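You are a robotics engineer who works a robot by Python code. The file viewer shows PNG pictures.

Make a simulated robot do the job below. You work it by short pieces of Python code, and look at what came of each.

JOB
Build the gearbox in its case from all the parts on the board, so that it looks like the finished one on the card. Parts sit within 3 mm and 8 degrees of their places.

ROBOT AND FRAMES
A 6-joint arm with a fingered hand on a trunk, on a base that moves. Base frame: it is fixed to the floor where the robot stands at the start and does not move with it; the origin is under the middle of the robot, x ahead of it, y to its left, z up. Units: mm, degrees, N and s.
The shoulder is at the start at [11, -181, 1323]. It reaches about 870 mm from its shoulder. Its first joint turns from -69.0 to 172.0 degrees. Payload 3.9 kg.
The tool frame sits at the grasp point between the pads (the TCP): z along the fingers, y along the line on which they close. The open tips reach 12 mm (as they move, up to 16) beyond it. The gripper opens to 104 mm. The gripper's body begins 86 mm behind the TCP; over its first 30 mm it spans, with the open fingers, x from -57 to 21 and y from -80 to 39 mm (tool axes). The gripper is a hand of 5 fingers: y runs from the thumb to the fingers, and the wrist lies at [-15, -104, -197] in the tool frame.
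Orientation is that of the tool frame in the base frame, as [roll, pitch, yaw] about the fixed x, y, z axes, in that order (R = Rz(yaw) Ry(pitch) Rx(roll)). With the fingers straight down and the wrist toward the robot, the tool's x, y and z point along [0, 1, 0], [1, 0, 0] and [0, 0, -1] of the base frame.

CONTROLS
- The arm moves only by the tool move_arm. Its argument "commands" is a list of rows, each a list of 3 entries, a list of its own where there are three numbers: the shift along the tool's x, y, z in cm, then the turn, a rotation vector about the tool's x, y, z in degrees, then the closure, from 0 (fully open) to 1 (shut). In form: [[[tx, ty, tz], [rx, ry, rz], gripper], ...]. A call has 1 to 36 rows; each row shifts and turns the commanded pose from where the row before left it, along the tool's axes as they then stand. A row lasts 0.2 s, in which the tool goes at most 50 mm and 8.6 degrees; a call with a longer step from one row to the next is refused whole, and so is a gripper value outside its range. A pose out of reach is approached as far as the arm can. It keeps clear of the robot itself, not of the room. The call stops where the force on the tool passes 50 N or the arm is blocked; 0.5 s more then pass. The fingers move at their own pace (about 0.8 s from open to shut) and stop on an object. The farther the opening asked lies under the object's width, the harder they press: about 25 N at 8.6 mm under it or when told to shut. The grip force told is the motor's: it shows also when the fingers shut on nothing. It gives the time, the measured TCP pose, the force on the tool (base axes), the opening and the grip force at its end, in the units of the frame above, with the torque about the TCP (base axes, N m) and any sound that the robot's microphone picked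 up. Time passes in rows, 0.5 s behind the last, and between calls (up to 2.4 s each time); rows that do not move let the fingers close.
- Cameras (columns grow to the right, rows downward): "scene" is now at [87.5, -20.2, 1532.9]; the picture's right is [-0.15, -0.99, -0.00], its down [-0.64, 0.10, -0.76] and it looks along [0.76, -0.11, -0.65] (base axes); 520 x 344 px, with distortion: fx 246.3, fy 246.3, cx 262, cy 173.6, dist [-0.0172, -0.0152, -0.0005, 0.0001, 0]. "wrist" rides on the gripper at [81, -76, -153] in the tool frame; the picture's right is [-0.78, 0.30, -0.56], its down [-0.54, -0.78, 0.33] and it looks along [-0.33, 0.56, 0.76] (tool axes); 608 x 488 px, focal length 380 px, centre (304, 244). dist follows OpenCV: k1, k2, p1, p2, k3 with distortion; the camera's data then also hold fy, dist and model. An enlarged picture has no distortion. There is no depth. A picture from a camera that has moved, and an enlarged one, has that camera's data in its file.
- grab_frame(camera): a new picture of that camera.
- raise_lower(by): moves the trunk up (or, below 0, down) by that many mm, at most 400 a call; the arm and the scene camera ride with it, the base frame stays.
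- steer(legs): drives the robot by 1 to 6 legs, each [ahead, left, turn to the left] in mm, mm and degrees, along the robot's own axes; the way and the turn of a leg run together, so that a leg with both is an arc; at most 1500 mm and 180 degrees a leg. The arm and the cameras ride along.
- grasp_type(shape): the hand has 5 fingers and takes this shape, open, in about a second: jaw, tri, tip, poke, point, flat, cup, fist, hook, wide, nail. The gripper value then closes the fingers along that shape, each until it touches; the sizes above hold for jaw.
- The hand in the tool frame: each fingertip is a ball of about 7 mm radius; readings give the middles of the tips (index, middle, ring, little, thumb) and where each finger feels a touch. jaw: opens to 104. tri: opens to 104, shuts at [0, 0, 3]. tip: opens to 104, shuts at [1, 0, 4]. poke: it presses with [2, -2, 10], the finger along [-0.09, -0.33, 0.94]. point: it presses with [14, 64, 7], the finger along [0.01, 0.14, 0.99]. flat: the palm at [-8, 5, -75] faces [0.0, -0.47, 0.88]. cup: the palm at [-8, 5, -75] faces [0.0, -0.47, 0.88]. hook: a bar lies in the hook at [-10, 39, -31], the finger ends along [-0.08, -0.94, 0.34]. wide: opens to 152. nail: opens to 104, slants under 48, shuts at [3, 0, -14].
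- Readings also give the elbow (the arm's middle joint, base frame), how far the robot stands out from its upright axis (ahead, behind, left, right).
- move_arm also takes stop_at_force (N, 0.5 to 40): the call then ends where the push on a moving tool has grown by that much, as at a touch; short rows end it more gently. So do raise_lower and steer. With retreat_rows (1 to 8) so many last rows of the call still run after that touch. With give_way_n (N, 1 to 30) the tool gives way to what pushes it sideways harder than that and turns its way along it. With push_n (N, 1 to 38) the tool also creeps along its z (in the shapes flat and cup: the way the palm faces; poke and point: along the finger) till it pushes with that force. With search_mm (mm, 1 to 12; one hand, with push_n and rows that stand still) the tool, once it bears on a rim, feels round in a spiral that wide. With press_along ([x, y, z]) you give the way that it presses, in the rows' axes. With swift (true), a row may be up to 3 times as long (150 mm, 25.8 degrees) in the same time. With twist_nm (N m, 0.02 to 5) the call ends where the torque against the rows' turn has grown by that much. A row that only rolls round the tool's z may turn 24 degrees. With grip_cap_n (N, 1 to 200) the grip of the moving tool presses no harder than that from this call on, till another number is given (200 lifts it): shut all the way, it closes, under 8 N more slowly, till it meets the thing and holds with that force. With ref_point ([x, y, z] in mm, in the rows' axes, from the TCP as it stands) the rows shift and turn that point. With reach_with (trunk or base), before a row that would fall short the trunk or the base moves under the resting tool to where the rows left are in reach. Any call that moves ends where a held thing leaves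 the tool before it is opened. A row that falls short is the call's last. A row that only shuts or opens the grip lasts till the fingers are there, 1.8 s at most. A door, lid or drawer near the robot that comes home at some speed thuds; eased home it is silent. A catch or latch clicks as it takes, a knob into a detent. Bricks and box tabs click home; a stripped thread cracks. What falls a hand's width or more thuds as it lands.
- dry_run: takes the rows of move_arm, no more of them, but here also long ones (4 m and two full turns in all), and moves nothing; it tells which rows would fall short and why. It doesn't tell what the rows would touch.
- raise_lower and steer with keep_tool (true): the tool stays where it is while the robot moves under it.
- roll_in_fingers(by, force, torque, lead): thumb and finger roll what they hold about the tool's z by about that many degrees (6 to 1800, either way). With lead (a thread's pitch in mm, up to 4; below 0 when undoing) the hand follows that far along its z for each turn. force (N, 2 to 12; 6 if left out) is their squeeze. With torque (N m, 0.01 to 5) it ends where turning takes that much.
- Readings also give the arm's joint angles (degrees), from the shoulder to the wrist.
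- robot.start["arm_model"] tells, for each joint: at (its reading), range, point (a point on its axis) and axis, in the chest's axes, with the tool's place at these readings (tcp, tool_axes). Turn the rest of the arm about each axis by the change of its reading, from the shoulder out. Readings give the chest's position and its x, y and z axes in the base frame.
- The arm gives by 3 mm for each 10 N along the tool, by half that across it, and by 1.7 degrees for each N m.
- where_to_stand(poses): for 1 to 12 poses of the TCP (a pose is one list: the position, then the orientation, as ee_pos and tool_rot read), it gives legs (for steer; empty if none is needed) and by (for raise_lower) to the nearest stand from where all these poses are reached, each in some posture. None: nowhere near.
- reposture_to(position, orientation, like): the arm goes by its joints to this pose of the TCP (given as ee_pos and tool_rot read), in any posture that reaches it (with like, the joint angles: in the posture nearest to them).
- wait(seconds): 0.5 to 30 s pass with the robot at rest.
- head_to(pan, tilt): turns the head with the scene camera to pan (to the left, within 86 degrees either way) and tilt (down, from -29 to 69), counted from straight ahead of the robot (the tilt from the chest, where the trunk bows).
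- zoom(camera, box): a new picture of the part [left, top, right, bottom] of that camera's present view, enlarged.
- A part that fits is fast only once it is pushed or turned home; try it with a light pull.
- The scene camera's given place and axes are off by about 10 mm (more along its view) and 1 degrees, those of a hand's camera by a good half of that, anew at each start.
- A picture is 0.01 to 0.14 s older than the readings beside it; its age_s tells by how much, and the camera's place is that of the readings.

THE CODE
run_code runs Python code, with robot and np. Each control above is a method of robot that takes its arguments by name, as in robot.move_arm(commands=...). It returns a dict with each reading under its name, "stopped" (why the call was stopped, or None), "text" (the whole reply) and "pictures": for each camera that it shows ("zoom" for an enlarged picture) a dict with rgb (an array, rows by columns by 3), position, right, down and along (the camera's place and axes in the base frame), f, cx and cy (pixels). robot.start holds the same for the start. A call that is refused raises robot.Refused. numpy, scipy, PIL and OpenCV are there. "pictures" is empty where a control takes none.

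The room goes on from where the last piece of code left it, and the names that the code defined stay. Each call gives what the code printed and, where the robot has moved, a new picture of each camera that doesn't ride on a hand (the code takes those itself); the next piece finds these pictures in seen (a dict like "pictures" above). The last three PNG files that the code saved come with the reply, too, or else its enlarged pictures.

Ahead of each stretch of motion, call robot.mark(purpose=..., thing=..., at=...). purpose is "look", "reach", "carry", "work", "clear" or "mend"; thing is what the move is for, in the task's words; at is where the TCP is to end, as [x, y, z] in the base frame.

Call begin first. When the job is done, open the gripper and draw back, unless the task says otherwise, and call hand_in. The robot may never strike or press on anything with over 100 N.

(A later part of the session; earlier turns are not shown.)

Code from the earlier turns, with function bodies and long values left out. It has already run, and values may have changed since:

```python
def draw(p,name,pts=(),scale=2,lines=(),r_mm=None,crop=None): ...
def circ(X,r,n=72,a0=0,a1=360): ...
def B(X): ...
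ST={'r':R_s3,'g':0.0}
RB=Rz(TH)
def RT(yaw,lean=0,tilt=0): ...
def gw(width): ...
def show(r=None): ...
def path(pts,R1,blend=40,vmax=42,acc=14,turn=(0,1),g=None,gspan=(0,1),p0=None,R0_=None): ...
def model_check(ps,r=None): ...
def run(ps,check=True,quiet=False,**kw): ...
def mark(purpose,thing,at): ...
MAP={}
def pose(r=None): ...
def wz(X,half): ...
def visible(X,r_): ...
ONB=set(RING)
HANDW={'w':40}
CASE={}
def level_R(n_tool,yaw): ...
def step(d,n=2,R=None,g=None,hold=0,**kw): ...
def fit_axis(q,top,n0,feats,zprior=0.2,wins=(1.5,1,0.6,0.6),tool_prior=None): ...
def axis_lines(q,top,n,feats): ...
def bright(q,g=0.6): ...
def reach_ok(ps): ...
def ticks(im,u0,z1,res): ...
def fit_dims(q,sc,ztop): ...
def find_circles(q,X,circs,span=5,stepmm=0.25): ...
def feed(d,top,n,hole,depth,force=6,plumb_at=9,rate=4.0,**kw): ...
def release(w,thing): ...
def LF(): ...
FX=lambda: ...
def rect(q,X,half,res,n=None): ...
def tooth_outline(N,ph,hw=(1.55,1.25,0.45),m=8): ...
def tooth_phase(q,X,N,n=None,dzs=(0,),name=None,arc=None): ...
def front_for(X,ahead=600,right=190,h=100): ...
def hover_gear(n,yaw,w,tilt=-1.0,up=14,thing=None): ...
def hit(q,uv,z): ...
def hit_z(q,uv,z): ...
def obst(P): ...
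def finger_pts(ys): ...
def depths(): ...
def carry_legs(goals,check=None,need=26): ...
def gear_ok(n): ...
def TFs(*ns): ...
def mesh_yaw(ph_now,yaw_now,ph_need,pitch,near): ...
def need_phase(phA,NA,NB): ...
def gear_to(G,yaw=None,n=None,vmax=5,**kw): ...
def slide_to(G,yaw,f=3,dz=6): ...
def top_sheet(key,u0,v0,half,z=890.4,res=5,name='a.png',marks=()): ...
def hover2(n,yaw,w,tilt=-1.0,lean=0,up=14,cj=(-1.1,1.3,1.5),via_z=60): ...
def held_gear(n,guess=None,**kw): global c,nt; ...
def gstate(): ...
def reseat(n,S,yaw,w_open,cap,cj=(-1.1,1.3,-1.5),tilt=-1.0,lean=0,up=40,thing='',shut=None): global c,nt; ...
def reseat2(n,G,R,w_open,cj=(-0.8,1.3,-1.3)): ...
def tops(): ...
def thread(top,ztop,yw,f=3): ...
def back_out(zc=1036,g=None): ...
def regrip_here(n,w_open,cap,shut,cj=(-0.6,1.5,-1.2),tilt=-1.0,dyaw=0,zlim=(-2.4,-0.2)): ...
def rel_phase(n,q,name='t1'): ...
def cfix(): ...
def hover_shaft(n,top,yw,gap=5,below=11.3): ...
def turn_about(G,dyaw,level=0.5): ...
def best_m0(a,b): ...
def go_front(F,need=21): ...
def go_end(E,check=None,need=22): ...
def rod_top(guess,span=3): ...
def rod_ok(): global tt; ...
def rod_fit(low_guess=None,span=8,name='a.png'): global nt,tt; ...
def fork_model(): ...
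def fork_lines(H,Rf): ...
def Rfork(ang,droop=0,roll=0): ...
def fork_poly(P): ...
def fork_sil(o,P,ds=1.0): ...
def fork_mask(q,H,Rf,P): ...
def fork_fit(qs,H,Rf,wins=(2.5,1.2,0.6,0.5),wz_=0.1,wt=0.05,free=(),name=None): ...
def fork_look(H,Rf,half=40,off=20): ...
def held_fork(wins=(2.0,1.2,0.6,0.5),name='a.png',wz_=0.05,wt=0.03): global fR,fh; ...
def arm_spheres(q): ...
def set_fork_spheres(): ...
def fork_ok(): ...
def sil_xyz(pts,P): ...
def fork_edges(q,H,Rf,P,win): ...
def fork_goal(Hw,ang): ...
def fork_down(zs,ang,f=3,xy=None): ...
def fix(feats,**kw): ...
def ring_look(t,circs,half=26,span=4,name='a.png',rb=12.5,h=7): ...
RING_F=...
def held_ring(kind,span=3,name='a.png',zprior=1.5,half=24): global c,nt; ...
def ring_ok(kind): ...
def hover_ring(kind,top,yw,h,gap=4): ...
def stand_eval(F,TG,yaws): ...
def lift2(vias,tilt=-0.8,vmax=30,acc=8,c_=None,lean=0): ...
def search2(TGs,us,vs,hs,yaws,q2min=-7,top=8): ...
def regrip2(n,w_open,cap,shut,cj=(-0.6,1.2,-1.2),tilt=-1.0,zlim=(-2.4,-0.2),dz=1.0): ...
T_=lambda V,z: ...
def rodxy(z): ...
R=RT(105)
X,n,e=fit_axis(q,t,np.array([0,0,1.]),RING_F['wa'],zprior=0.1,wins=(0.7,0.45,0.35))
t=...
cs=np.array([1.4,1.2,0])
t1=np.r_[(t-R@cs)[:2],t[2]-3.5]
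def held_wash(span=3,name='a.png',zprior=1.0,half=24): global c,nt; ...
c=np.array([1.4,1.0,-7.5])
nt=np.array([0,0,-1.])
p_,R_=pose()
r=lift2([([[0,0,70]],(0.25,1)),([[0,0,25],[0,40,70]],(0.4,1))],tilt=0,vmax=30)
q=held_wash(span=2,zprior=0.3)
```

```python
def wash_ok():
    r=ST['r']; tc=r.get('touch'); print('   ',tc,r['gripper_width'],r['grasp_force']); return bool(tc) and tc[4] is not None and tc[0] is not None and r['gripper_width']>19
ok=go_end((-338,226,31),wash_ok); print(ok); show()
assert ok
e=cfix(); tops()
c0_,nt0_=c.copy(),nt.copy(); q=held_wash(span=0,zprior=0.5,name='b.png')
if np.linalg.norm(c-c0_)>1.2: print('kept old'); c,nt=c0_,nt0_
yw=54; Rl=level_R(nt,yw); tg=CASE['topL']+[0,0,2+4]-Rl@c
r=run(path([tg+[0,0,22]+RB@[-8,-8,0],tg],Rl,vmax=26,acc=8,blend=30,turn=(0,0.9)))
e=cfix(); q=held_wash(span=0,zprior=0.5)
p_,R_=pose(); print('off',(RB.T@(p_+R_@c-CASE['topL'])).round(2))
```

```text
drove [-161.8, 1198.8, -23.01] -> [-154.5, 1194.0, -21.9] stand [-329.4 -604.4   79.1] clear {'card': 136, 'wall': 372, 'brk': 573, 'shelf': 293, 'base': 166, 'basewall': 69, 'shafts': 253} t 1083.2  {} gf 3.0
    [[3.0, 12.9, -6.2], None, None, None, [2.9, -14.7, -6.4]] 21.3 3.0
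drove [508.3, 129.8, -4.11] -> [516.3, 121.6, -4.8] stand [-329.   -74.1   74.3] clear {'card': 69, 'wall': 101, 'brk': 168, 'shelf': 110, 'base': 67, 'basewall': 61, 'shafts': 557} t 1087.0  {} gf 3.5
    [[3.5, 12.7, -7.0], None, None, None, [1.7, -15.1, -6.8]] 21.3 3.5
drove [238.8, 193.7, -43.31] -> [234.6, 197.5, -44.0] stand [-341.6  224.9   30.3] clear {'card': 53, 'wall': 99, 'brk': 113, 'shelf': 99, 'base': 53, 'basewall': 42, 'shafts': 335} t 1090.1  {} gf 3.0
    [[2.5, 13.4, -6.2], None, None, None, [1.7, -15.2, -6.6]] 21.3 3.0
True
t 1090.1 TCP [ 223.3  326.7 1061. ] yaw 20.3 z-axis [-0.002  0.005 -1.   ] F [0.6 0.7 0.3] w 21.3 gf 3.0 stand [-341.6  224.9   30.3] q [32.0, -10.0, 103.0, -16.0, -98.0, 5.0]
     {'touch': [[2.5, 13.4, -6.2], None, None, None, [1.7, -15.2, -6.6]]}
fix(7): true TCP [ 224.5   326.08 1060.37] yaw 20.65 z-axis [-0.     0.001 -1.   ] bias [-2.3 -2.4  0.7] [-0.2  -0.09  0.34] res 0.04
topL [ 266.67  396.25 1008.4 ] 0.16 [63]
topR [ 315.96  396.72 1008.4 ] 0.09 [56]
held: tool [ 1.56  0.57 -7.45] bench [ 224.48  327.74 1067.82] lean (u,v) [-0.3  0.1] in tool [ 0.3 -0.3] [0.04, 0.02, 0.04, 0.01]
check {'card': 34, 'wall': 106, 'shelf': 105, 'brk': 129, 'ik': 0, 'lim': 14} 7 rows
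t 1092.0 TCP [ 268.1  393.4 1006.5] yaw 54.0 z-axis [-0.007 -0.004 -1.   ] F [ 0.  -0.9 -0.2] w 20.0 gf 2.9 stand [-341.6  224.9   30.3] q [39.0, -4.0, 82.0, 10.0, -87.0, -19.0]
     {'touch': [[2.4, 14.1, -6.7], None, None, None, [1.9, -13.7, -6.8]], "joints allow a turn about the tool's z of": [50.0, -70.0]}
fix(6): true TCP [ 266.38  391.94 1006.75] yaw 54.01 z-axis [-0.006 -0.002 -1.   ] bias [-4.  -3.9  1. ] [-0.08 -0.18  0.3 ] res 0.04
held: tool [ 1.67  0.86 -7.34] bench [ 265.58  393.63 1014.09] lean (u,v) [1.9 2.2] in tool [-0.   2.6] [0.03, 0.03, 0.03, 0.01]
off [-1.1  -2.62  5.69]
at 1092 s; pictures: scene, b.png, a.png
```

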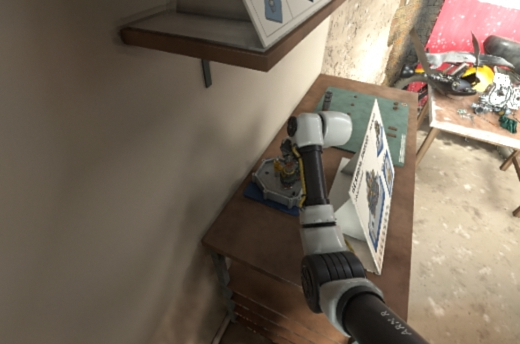

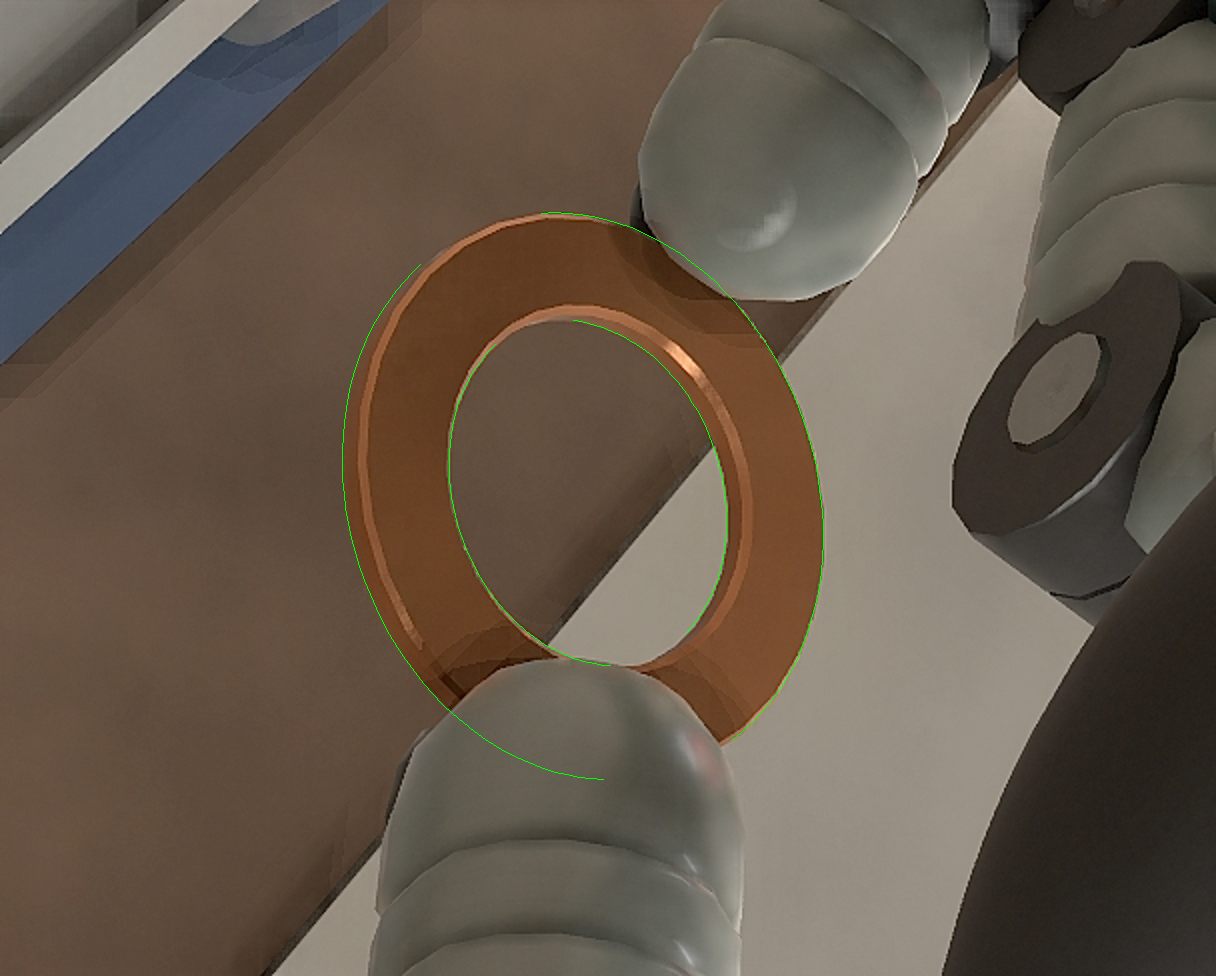

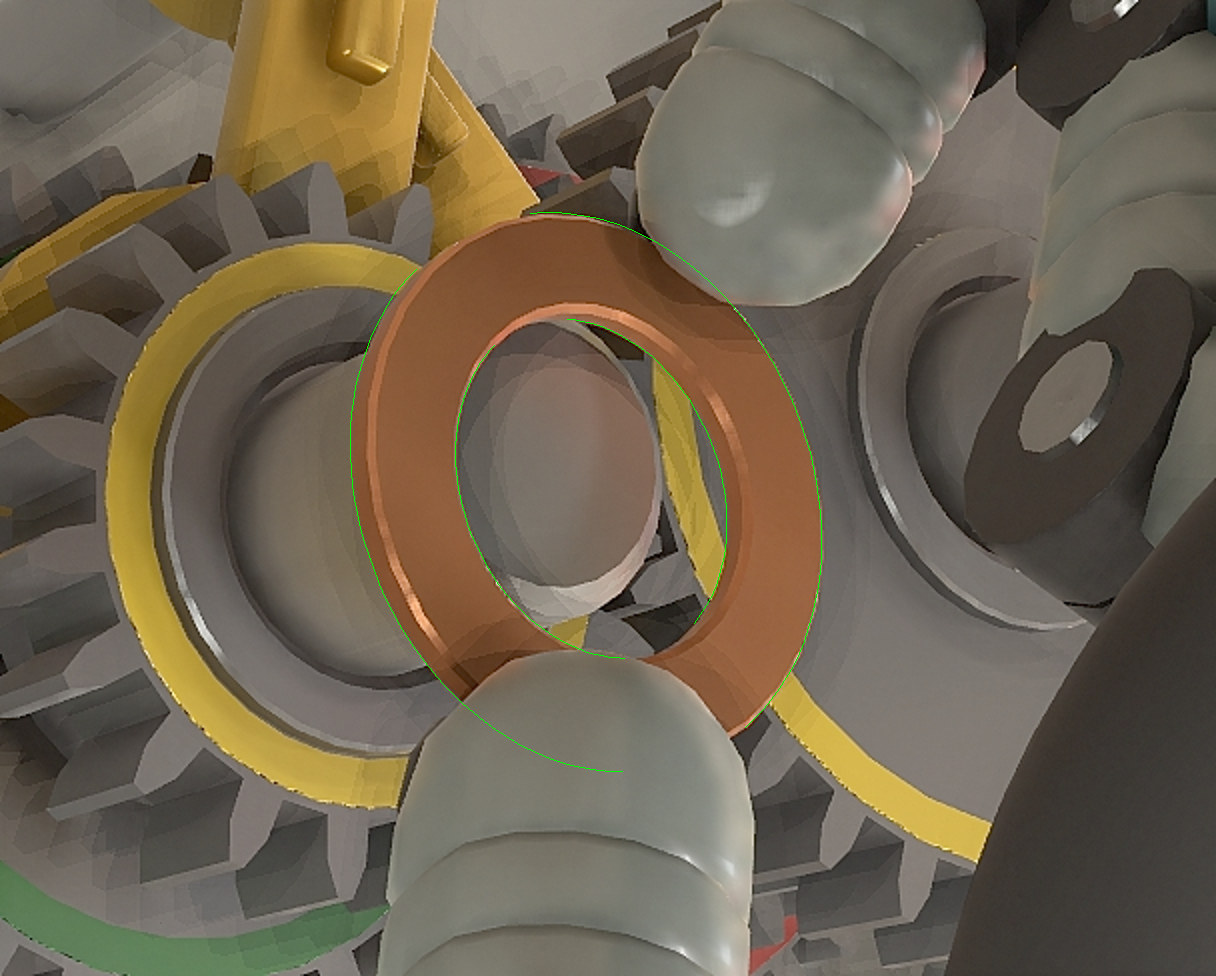

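```python
p_,R_=pose(); G=np.r_[CASE['topL'][:2],1012.3]; tg=G-R_@c
r=run(path([tg],R_,vmax=2,acc=2))
e=cfix(); q=held_wash(span=0,zprior=0.5)
p_,R_=pose(); off=RB.T@(p_+R_@c-CASE['topL']); print('off',off.round(2))
```

```text
check {'card': 34, 'wall': 106, 'shelf': 141, 'brk': 138, 'ik': 0, 'lim': 19} 2 rows
t 1092.9 TCP [ 267.5  395.6 1006.3] yaw 54.0 z-axis [-0.006 -0.002 -1.   ] F [-0.5  0.3 -0.2] w 20.4 gf 3.2 stand [-341.6  224.9   30.3] q [40.0, -4.0, 82.0, 10.0, -86.0, -19.0]
     {'touch': [[3.5, 14.4, -7.7], None, None, None, [1.7, -14.0, -6.8]], "joints allow a turn about the tool's z of": [50.0, -70.0]}
fix(6): true TCP [ 267.73  395.01 1006.16] yaw 53.97 z-axis [-0.005 -0.    -1.   ] bias [-3.8 -4.4  0.9] [-0.01 -0.19  0.26] res 0.04
held: tool [ 1.77  0.82 -7.29] bench [ 266.82  396.72 1013.45] lean (u,v) [1.6 1.3] in tool [-0.3  1.8] [0.03, 0.03, 0.02, 0.03]
off [0.15 0.47 5.05]
at 1093 s; pictures: scene, a.png
```

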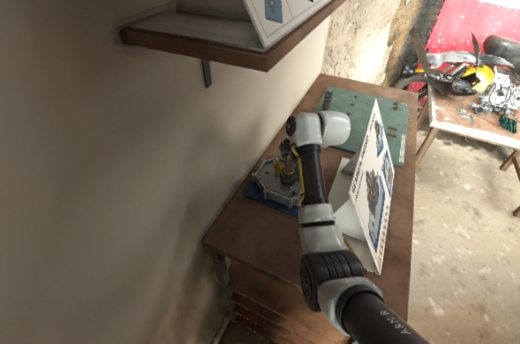

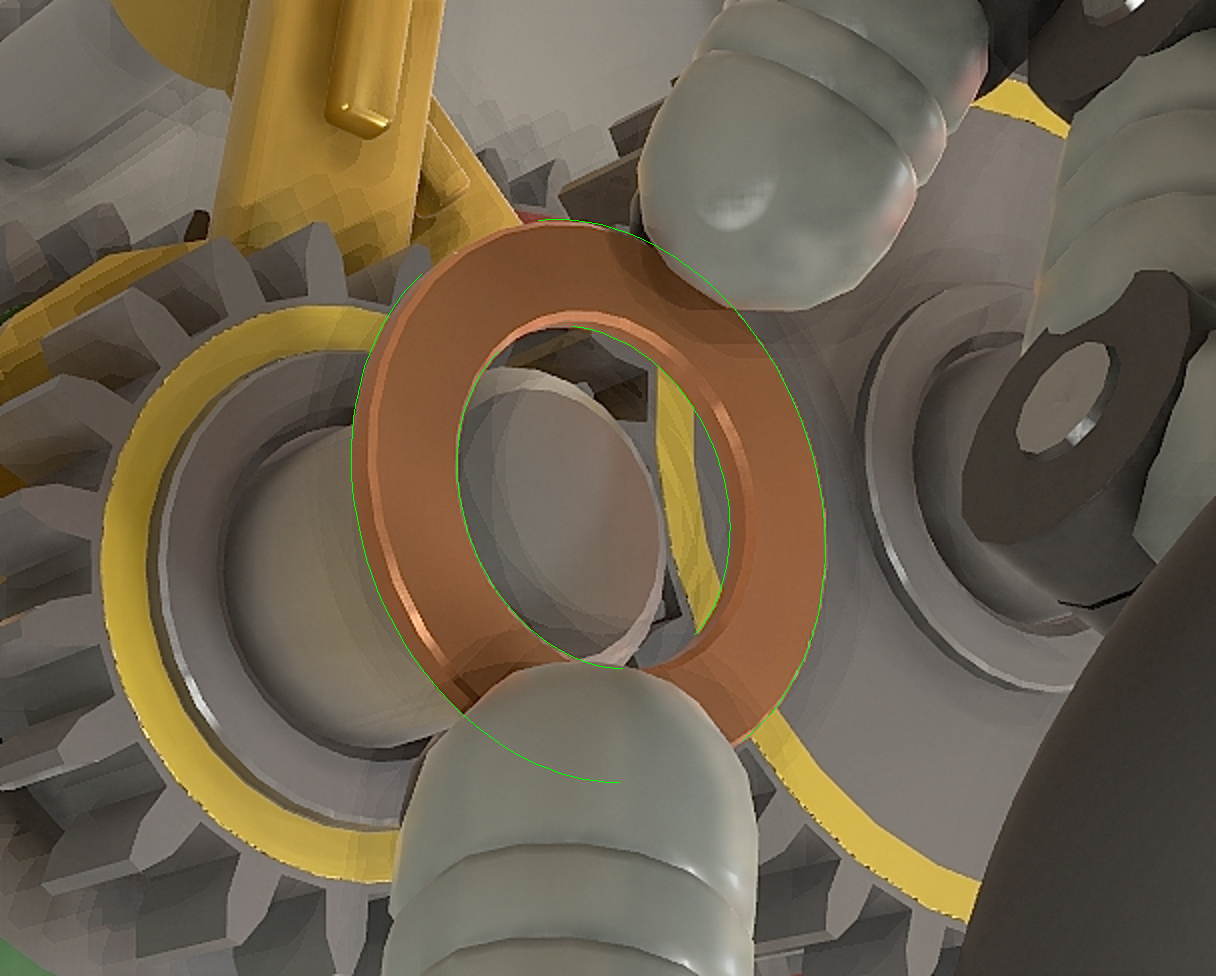

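```python
p_,R_=pose(); d=RB@np.r_[-off[:2],0]
r=run([(p_+d*min(1,k/3)-[0,0,k],R_,1.0) for k in (2,4,6,8,10)],stop_at_force=2)
e=cfix(); q=held_wash(span=0,zprior=0.5); print(r.get('touch'))
```

```text
check {'card': 35, 'wall': 106, 'shelf': 143, 'brk': 138, 'ik': 0, 'lim': 19} 5 rows
t 1094.2 TCP [267.6 395.1 996.5] yaw 54.0 z-axis [-0.005 -0.    -1.   ] F [-0.3 -0.6  0.1] w 20.2 gf 3.3 stand [-341.6  224.9   30.3] q [39.0, -4.0, 81.0, 10.0, -85.0, -20.0]
     {'touch': [[3.0, 13.2, -7.2], None, None, None, [1.4, -14.4, -6.7]], "joints allow a turn about the tool's z of": [50.0, -60.0]}
fix(6): true TCP [268.05 395.14 995.41] yaw 54.02 z-axis [-0.006 -0.001 -1.   ] bias [-3.3 -4.4 -0.2] [-0.04 -0.13  0.3 ] res 0.04
held: tool [ 2.18  0.69 -7.23] bench [ 266.74  396.98 1002.64] lean (u,v) [-8.1  8.1] in tool [11.6  1.6] [0.03, 0.09, 0.1, 0.15]
[[3.0, 13.2, -7.2], None, None, None, [1.4, -14.4, -6.7]]
at 1095 s; pictures: scene, a.png
```

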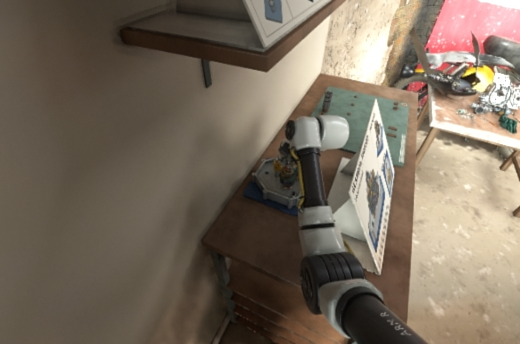

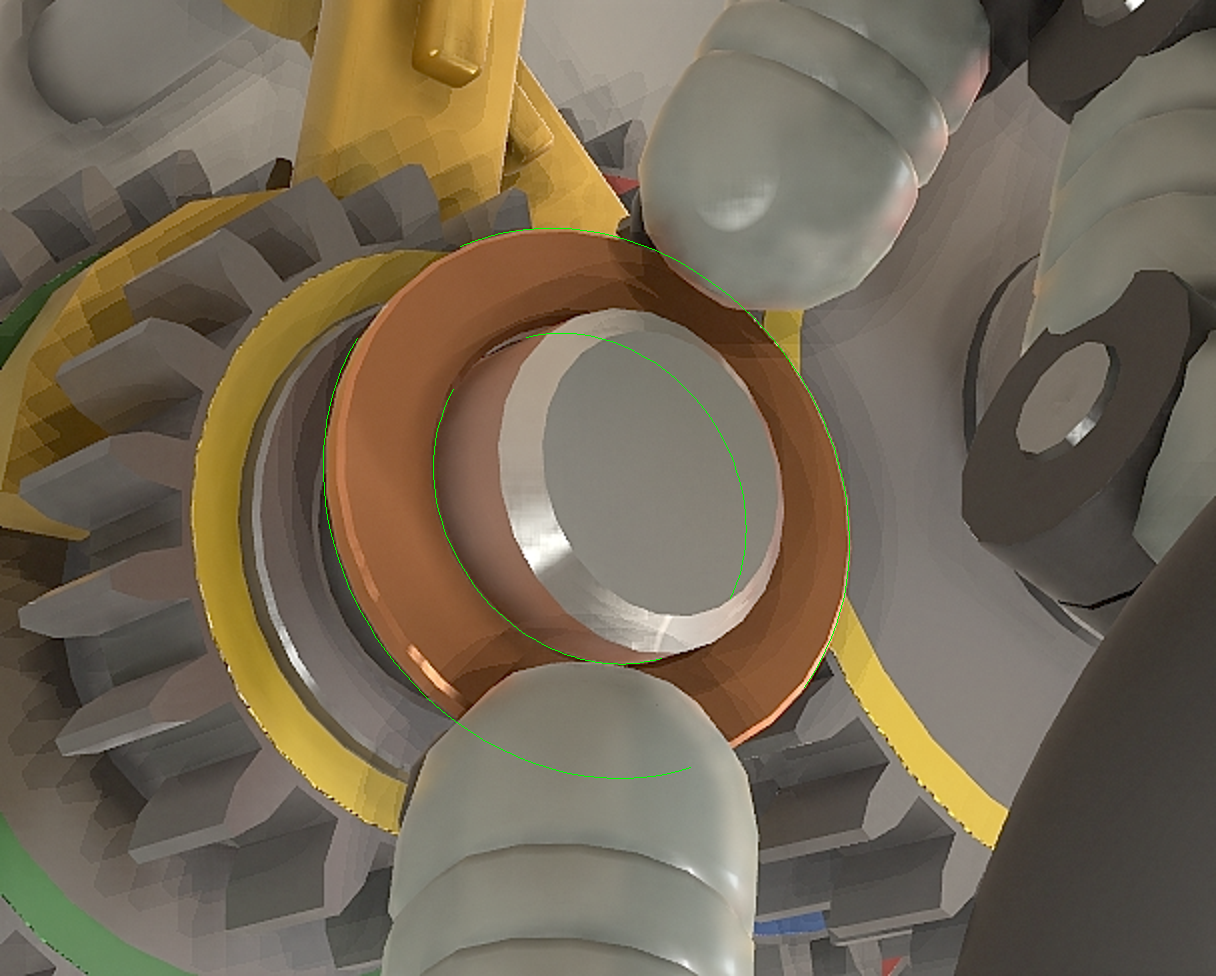

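```python
r=release(36,'copper washer')
r=back_out(1024)
e=cfix()
X=np.r_[CASE['yelS'][:2],990.9]; q=wz(X,26)
WF=[('c',0.4,14.0,'red',0,70,120),('c',0.4,14.0,'red',0,-120,-70),('c',1.6,14.0,'red',0,-70,70)]
Xw,n,e=fit_axis(q,X,np.array([0,0,1.]),WF,zprior=0.1,wins=(1.2,0.8,0.5)); print(B(Xw).round(2),np.degrees(RB.T@n)[:2].round(1),e)
draw(bright(q,0.7),'a.png',lines=axis_lines(q,Xw,n,WF),scale=2)
```

```text
check {'card': 36, 'wall': 105, 'shelf': 151, 'brk': 140, 'ik': 0, 'lim': 19} 1 rows
t 1096.9 TCP [268.  395.3 995.5] yaw 54.0 z-axis [-0.006 -0.001 -1.   ] F [-0.1  0.6 -0.2] w 36.2 gf 0.1 stand [-341.6  224.9   30.3] q [39.0, -4.0, 81.0, 10.0, -85.0, -20.0]
     {'mean force': [0.15, -0.25, -0.04], "joints allow a turn about the tool's z of": [50.0, -60.0]}
check {'card': 35, 'wall': 105, 'shelf': 104, 'brk': 125, 'ik': 0, 'lim': 13} 9 rows
t 1099.1 TCP [ 221.9  329.5 1057.8] yaw 20.4 z-axis [-0.     0.006 -1.   ] F [-0.4 -0.4 -0.4] w 36.2 gf 0.0 stand [-341.6  224.9   30.3] q [32.0, -11.0, 103.0, -17.0, -98.0, 5.0]
     {"joints allow a turn about the tool's z of": [0.0, -80.0]}
fix(7): true TCP [ 222.4   329.87 1058.91] yaw 20.43 z-axis [-0.002  0.005 -1.   ] bias [-2.8 -3.9  0.9] [-0.09 -0.03  0.32] res 0.05
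[268.05 396.45 990.9 ] [-1.2 -0.1] [(12, 0.06, 0.06), (12, 0.02, 0.02), (28, -0.01, 0.02)]
at 1099 s; pictures: scene, a.png
```

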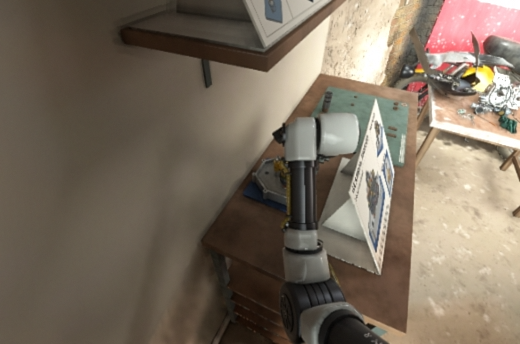

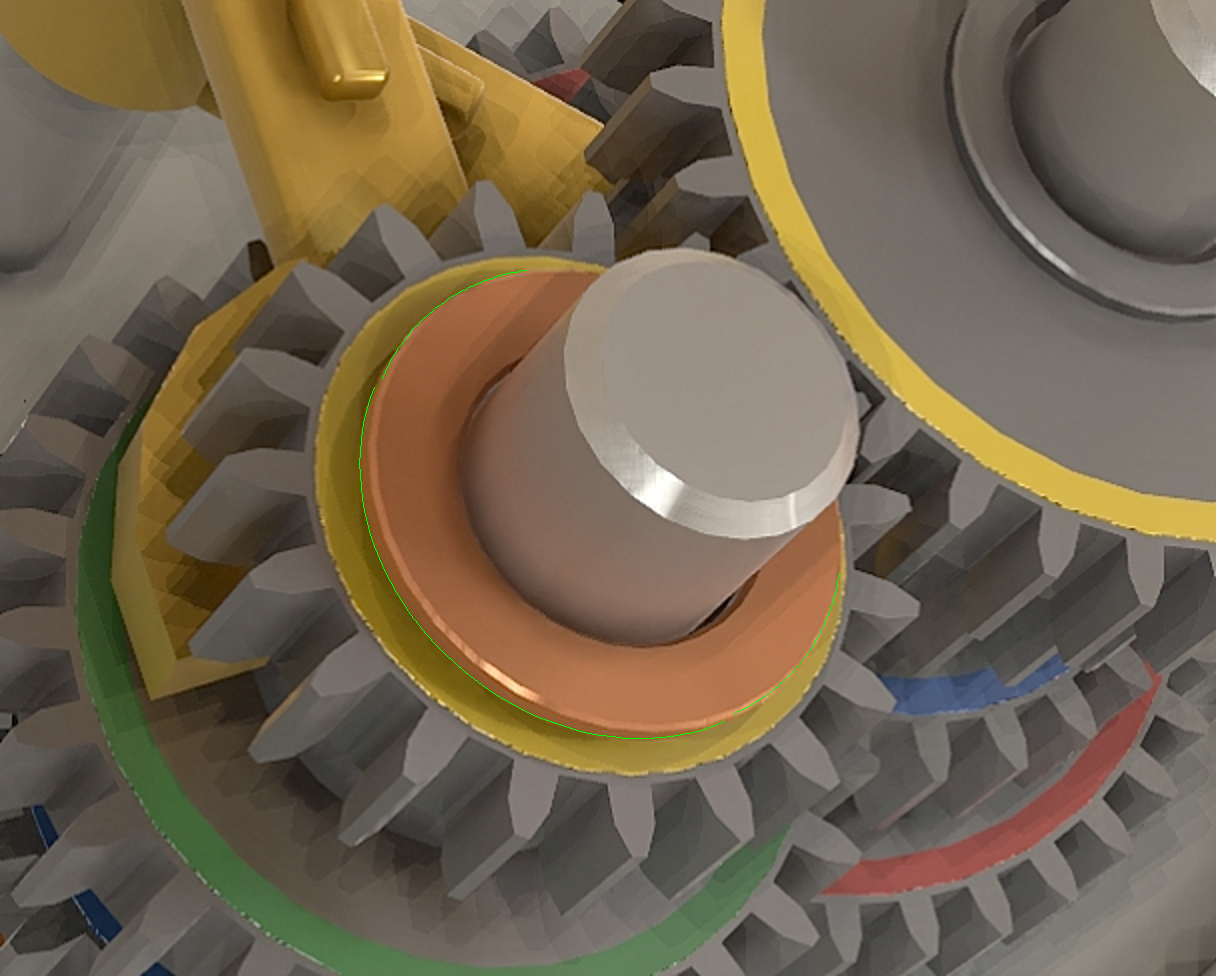

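```python
F=(975,-500,103); HANDW['w']=38
print(stand_eval(F,[(1058.9,65.8,884),(1058.9,65.8,960)],(150,)))
mark('reach','second copper washer',MAP['wash2'])
ok=go_front(F); print(ok); show()
t=MAP['wash2'].copy(); q=wz(t,40); t=find_circles(q,t,[(0.8,14,'red',-1),(0.8,8.75,'red',1)],6,0.2); print(B(t),visible(t,14))
draw(bright(q,0.8),'b.png',lines=[circ(t,13.9),circ(t,8.9)],scale=1.5)
if not visible(t,14): t=MAP['wash2'].copy()
R=RT(151); cs=np.array([1.4,1.2,0]); tg=np.r_[t[:2],895]-R@cs
ps=path([tg+[0,0,50],tg],R,g=gw(37),gspan=(0,0.6),vmax=32,acc=8,turn=(0,0.8))
assert reach_ok(ps+[(tg-[0,0,14],R,gw(37))])
r=run(ps); print(r['fingertips'])
q=wz(t+[0,0,2],36); t=find_circles(q,t,[(0.8,14,'red',-1),(0.8,8.75,'red',1)],6,0.15)
X,n,e=fit_axis(q,t,np.array([0,0,1.]),RING_F['wa'],zprior=0.1,wins=(0.9,0.6,0.45,0.35)); p_,R_=pose(); print(B(X),(R_.T@(X-p_)).round(2),np.degrees(RB.T@n)[:2],e)
draw(bright(q,0.8),'a.png',lines=axis_lines(q,X,n,RING_F['wa']),scale=2)
```

```text
[(150, (361, 21, [23, 9, 86, 35, -83, -44]))]
drove [-248.9, -189.4, 44.69] -> [-249.4, -193.6, 44.3] stand [-340.1  -83.    74.6] clear {'card': 50, 'wall': 98, 'brk': 115, 'shelf': 102, 'base': 58, 'basewall': 32, 'shafts': 332} t 1102.4  {} gf 0.0
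drove [-501.1, -127.4, 3.39] -> [-517.4, -132.2, 2.9] stand [-336.4 -617.    77.5] clear {'card': 68, 'wall': 104, 'brk': 170, 'shelf': 111, 'base': 66, 'basewall': 62, 'shafts': 557} t 1106.1  {} gf 0.0
drove [112.1, -1322.8, 25.49] -> [105.7, -1367.7, 26.6] stand [1017.4 -493.1  104.1] clear {'card': 180, 'wall': 420, 'brk': 606, 'shelf': 326, 'base': 216, 'basewall': 68, 'shafts': 324} t 1114.2  {} gf 0.0
True
t 1114.2 TCP [1068.5   76.9 1061.1] yaw 93.8 z-axis [-0.007 -0.002 -1.   ] F [-0.6  1.4 -0.3] w 36.2 gf 0.0 stand [1017.4 -493.1  104.1] q [32.0, -11.0, 103.0, -17.0, -98.0, 5.0]
[1060.10375256   64.58413382  892.40000012] True
check {'card': 470, 'wall': 416, 'shelf': 328, 'brk': 969, 'ik': 0, 'lim': 13} 12 rows
t 1117.0 TCP [1063.7   65.9  896.3] yaw 150.8 z-axis [ 0.003  0.002 -1.   ] F [ 0.6  0.1 -0.6] w 36.7 gf 0.1 stand [1017.4 -493.1  104.1] q [24.0, 4.0, 88.0, 30.0, -85.0, -43.0]
     {"joints allow a turn about the tool's z of": [50.0, -70.0]}
[[2.3, 25.3, -14.0], [-9.1, -4.3, -47.4], [-24.8, -7.2, -55.4], [-35.7, -8.3, -62.1], [1.3, -26.3, -14.8]]
[1059.27735891   65.47023029  892.40087173] [2.51 3.64 3.88] [ 0.18159731 -0.6085549 ] [(32, 0.0, 0.02), (28, -0.03, 0.03), (28, 0.05, 0.05), (28, 0.02, 0.03)]
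at 1117 s; pictures: scene, b.png, a.png
```

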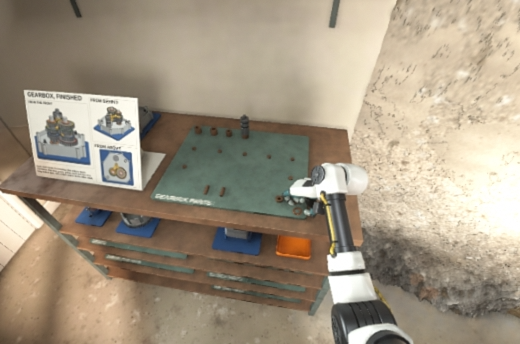

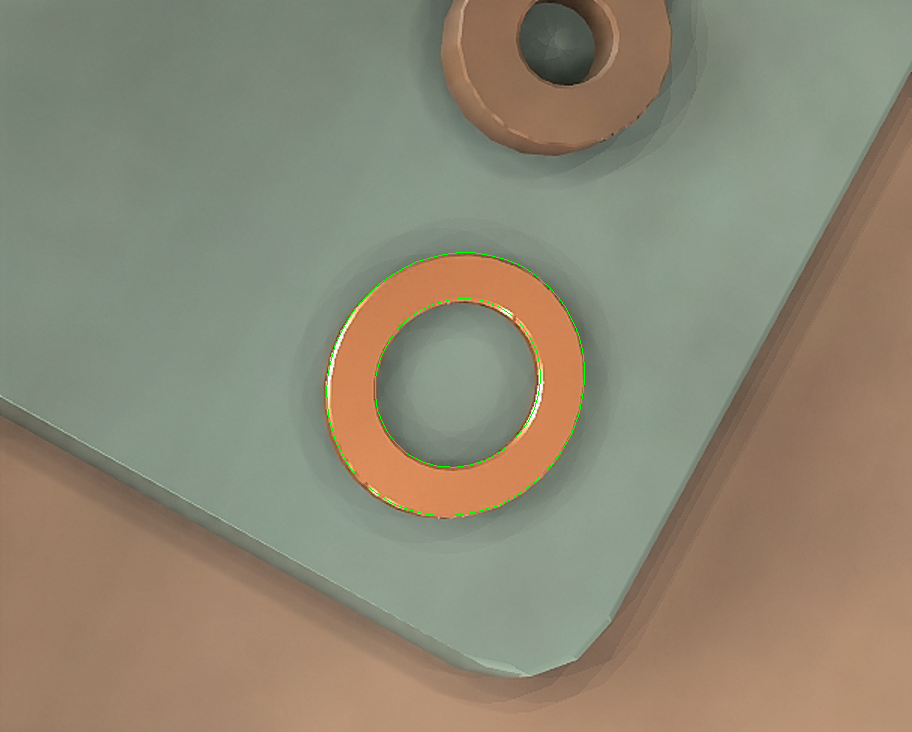

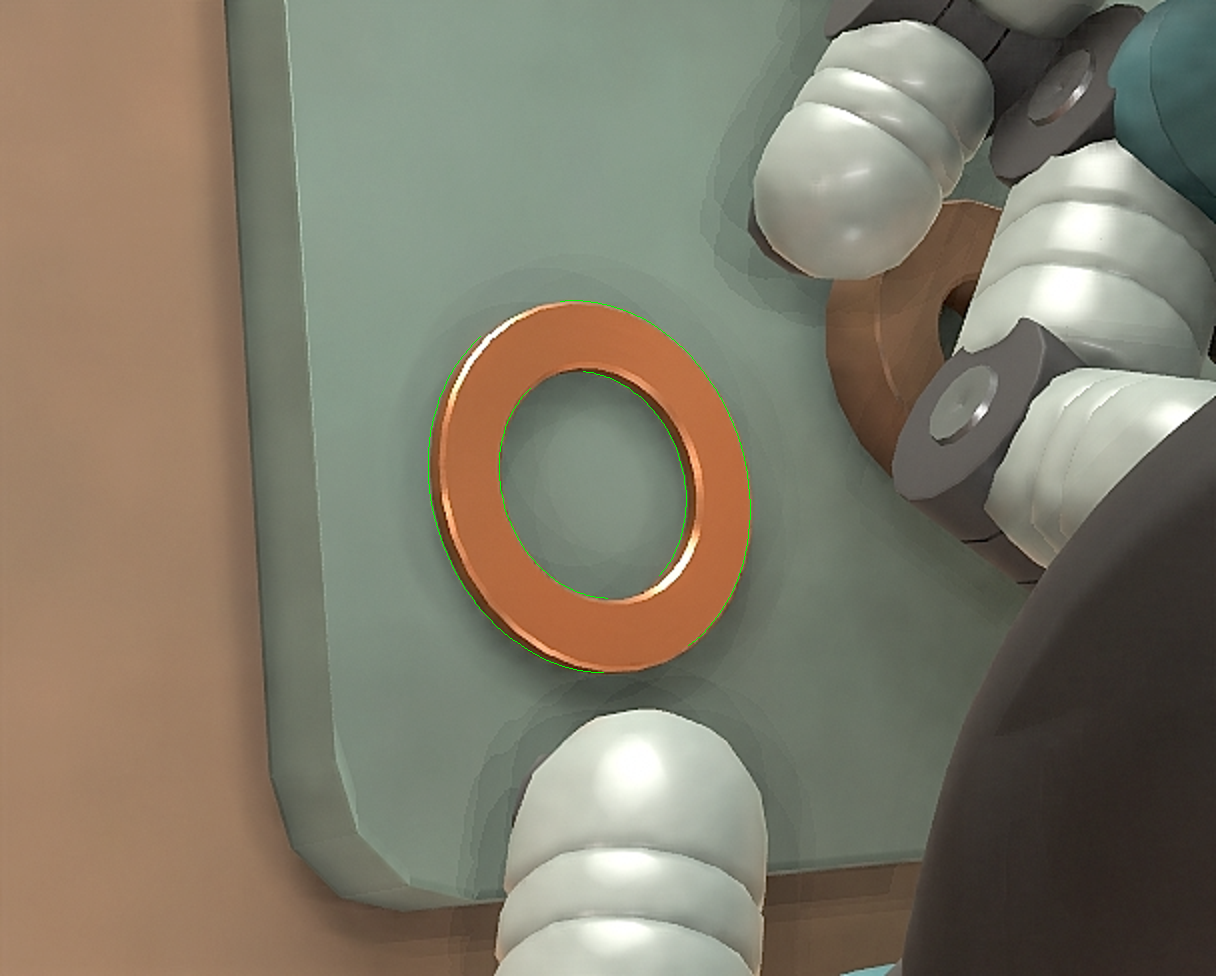

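```python
t=X; p_,R_=pose(); t1=np.r_[(t-R@cs)[:2],t[2]-4.0]
r=run([((p_+t1)/2,R,gw(37))]+[(t1,R,gw(37))]*6+[(t1,R,1.0)]*5,push_n=3,grip_cap_n=5); print(r['fingertips'])
c=np.array([1.4,1.0,-7.5]); nt=np.array([0,0,-1.]); q=held_wash(span=4,zprior=0.2,name='b.png')
t_=r.get('touch')
if r['grasp_force']>2.8 and t_ and t_[0] and t_[4] and abs(c[0]-1.5)<2.2:
    mark('carry','second copper washer',np.r_[CASE['topR'][:2],995])
    r=step([0,0,16],n=2,hold=1); print(r['fingertips']); q=held_wash(span=3,zprior=0.3)
```

```text
check {'card': 469, 'wall': 418, 'shelf': 404, 'brk': 1003, 'ik': 0, 'lim': 28} 12 rows
t 1120.0 TCP [1059.7   67.5  884.5] yaw 151.3 z-axis [-0.007 -0.002 -1.   ] F [ 0.8 -0.3  4.8] w 21.5 gf 4.8 stand [1017.4 -493.1  104.1] q [24.0, 4.0, 86.0, 31.0, -84.0, -44.0]
     {'mean force': [0.07, 0.02, 2.89], 'touch': [[5.5, 13.2, -7.3], None, None, None, [3.8, -15.4, -7.2]], "joints allow a turn about the tool's z of": [50.0, -70.0]}
[[2.2, 17.7, -14.8], [-8.2, -4.5, -52.8], [-24.0, -7.3, -60.2], [-35.1, -7.9, -65.9], [1.1, -20.0, -15.0]]
held: tool [ 2.57  0.63 -7.49] bench [1057.99   65.53  892.01] lean (u,v) [ 0.2 -0.1] in tool [0.3 0.1] [0.01, 0.03, 0.03, 0.01]
check {'card': 468, 'wall': 417, 'shelf': 397, 'brk': 998, 'ik': 0, 'lim': 28} 3 rows
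t 1120.9 TCP [1060.4   66.   898.6] yaw 151.3 z-axis [-0.006 -0.003 -1.   ] F [ 0.3 -1.  -0.3] w 20.1 gf 3.1 stand [1017.4 -493.1  104.1] q [24.0, 4.0, 88.0, 31.0, -86.0, -43.0]
     {'touch': [[4.2, 12.5, -6.7], None, None, None, [4.8, -14.2, -6.8]], "joints allow a turn about the tool's z of": [50.0, -80.0]}
[[1.5, 17.3, -12.4], [-8.2, -3.7, -54.8], [-24.3, -5.9, -62.7], [-35.9, -7.7, -67.2], [1.1, -20.0, -15.0]]
held: tool [ 2.61  0.6  -7.45] bench [1058.62   64.02  906.07] lean (u,v) [-1.7  1.5] in tool [-0.2  2.4] [0.03, 0.03, 0.01, 0.01]
at 1121 s; pictures: scene, b.png, a.png
```

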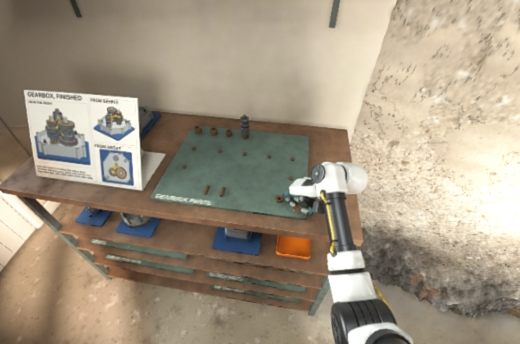

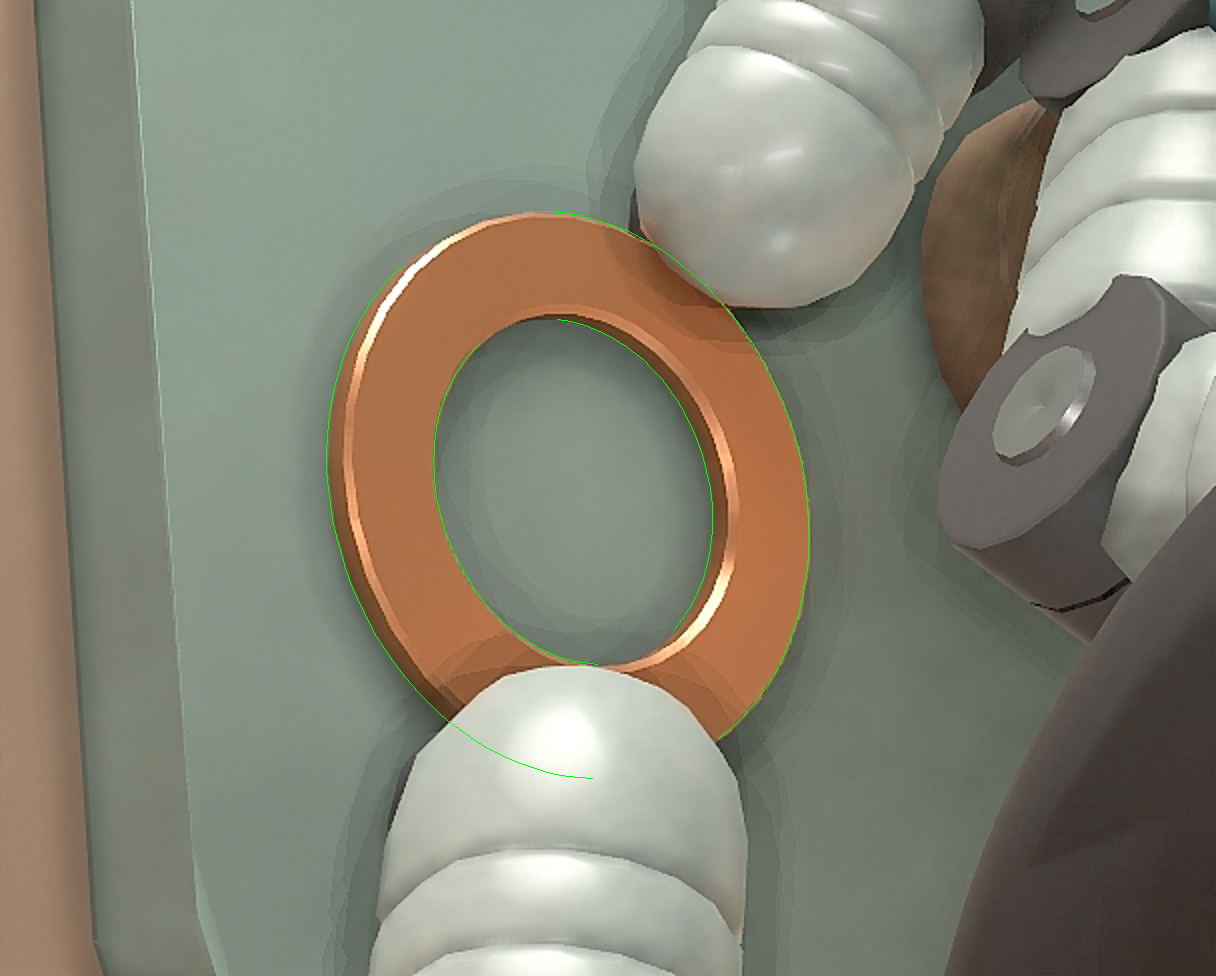

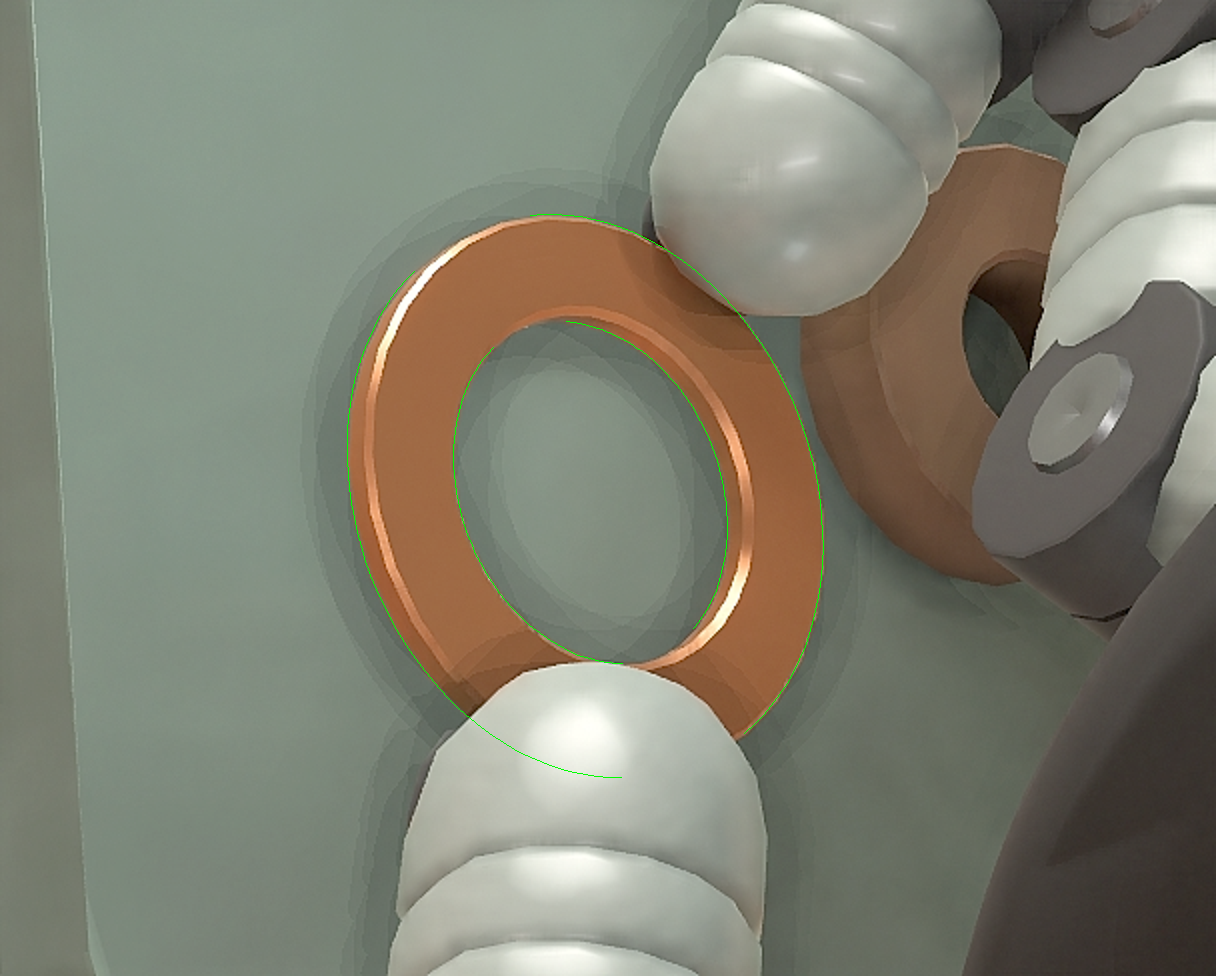

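```python
ONB.discard('wash2'); HANDW['w']=24
r=lift2([([[0,0,70]],(0.25,1)),([[0,0,25],[0,40,70]],(0.4,1))],tilt=0,vmax=30); q=held_wash(span=0,zprior=0.3)
print(r['grasp_force'],r.get('touch'))
```

```text
via [[0, 0, 70]] (0.25, 1)
check {'card': 469, 'wall': 415, 'shelf': 325, 'brk': 969, 'ik': 0, 'lim': 13} 13 rows
t 1123.9 TCP [1075.2   78.6 1058.5] yaw 93.9 z-axis [ 0.002  0.002 -1.   ] F [ 0.7  0.9 -0.8] w 20.1 gf 3.0 stand [1017.4 -493.1  104.1] q [32.0, -11.0, 103.0, -17.0, -98.0, 5.0]
     {'touch': [[3.6, 13.3, -6.1], None, None, None, [3.8, -15.0, -7.1]], "joints allow a turn about the tool's z of": [10.0, -80.0]}
held: tool [ 2.63  0.56 -7.44] bench [1072.51   79.   1065.94] lean (u,v) [1.4 2.5] in tool [-1.6  2.5] [0.03, 0.03, 0.04, 0.01]
3.0 [[3.6, 13.3, -6.1], None, None, None, [3.8, -15.0, -7.1]]
at 1124 s; pictures: scene, a.png
```

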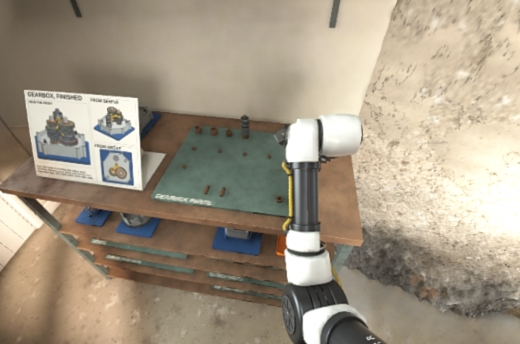

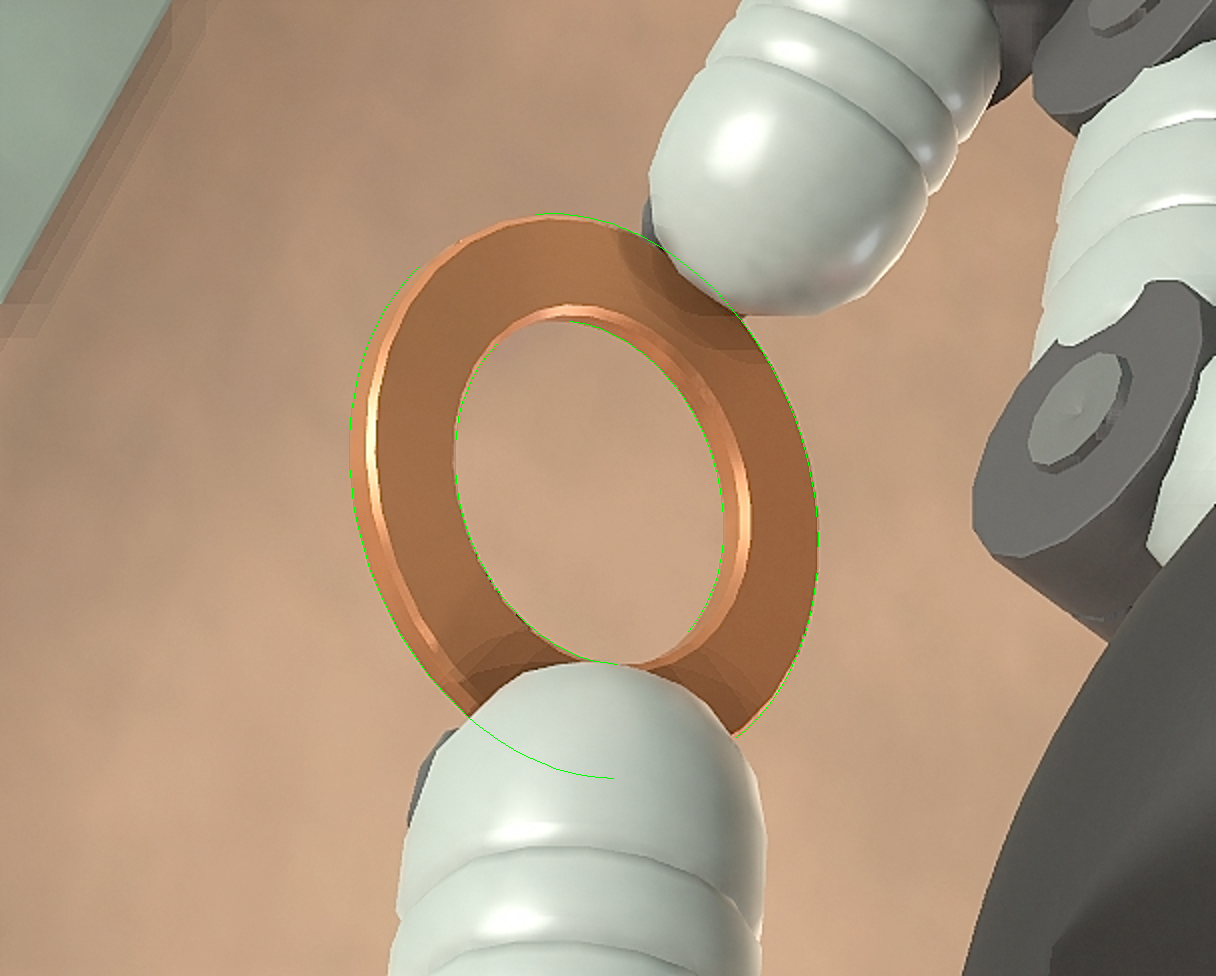

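```python
def wash_ok2():
    ok=wash_ok()
    if ok: held_wash(span=0,zprior=1.0,name=None)
    return ok
ok=go_end((-339,238,29.5),wash_ok2,need=20); print(ok); show()
assert ok
e=cfix(); tops()
q=held_wash(span=0,zprior=0.5,name='b.png')
yw=40; Rl=level_R(nt,yw); tg=CASE['topR']+[0,0,2+4.5]-Rl@c
ps=path([tg+[0,0,22]+RB@[-8,-8,0],tg],Rl,vmax=26,acc=8,blend=30,turn=(0,0.9)); print(model_check(ps),reach_ok(ps))
```

```text
drove [-82.7, 1365.9, -26.11] -> [-81.9, 1340.6, -26.4] stand [-309.9 -595.4   77.7] clear {'card': 181, 'wall': 411, 'brk': 593, 'shelf': 321, 'base': 209, 'basewall': 69, 'shafts': 334} t 1131.7  {} gf 3.3
    [[4.3, 12.8, -5.4], None, None, None, [4.2, -14.4, -6.9]] 20.1 3.3
held: tool [ 2.52  0.7  -7.18] bench [  -4.35 -107.34 1067.48] lean (u,v) [2.  1.6] in tool [-1.3  2.4] [0.02, 0.03, 0.08, 0.02]
drove [493.3, 152.8, -2.71] -> [485.9, 153.0, -3.7] stand [-339.5  -86.9   74. ] clear {'card': 55, 'wall': 101, 'brk': 169, 'shelf': 112, 'base': 67, 'basewall': 62, 'shafts': 558} t 1135.7  {} gf 3.2
    [[4.2, 13.1, -5.8], None, None, None, [3.6, -14.3, -7.3]] 20.1 3.2
held: tool [ 2.51  0.7  -7.19] bench [  -7.56  380.83 1067.59] lean (u,v) [2.3 1.4] in tool [-1.5  2.4] [0.02, 0.02, 0.05, 0.02]
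drove [262.1, 205.8, -44.51] -> [264.1, 203.8, -42.2] stand [-342.8  239.2   31.8] clear {'card': 52, 'wall': 112, 'brk': 113, 'shelf': 102, 'base': 55, 'basewall': 30, 'shafts': 333} t 1138.7  {} gf 2.9
    [[3.6, 13.4, -5.8], None, None, None, [4.2, -14.0, -6.7]] 20.2 2.9
held: tool [ 2.43  0.82 -7.07] bench [ 222.43  361.1  1066.27] lean (u,v) [ 2.7 -0.6] in tool [-1.6  2.5] [0.01, 0.02, 0.04, 0.01]
True
t 1138.7 TCP [ 218.3  360.5 1059.2] yaw 21.8 z-axis [ 0.003  0.001 -1.   ] F [-0.3 -0.1  0.8] w 20.2 gf 2.9 stand [-342.8  239.2   31.8] q [32.0, -11.0, 103.0, -17.0, -98.0, 5.0]
     {'touch': [[3.6, 13.4, -5.8], None, None, None, [4.2, -14.0, -6.7]]}
fix(7): true TCP [ 219.06  357.45 1058.76] yaw 22.16 z-axis [ 0.005 -0.    -1.   ] bias [-2.8 -5.   0.9] [-0.1  -0.08  0.35] res 0.04
topL [ 266.65  396.17 1008.4 ] 0.26 [64]
topR [ 315.87  396.62 1008.4 ] 0.05 [69]
held: tool [ 2.43  0.81 -7.07] bench [ 218.86  360.01 1065.83] lean (u,v) [ 2.6 -0.5] in tool [-1.6  2.5] [0.02, 0.02, 0.05, 0.01]
{'card': 34, 'wall': 113, 'shelf': 106, 'brk': 103, 'ik': 0, 'lim': 15} True
at 1139 s; pictures: scene, b.png
```

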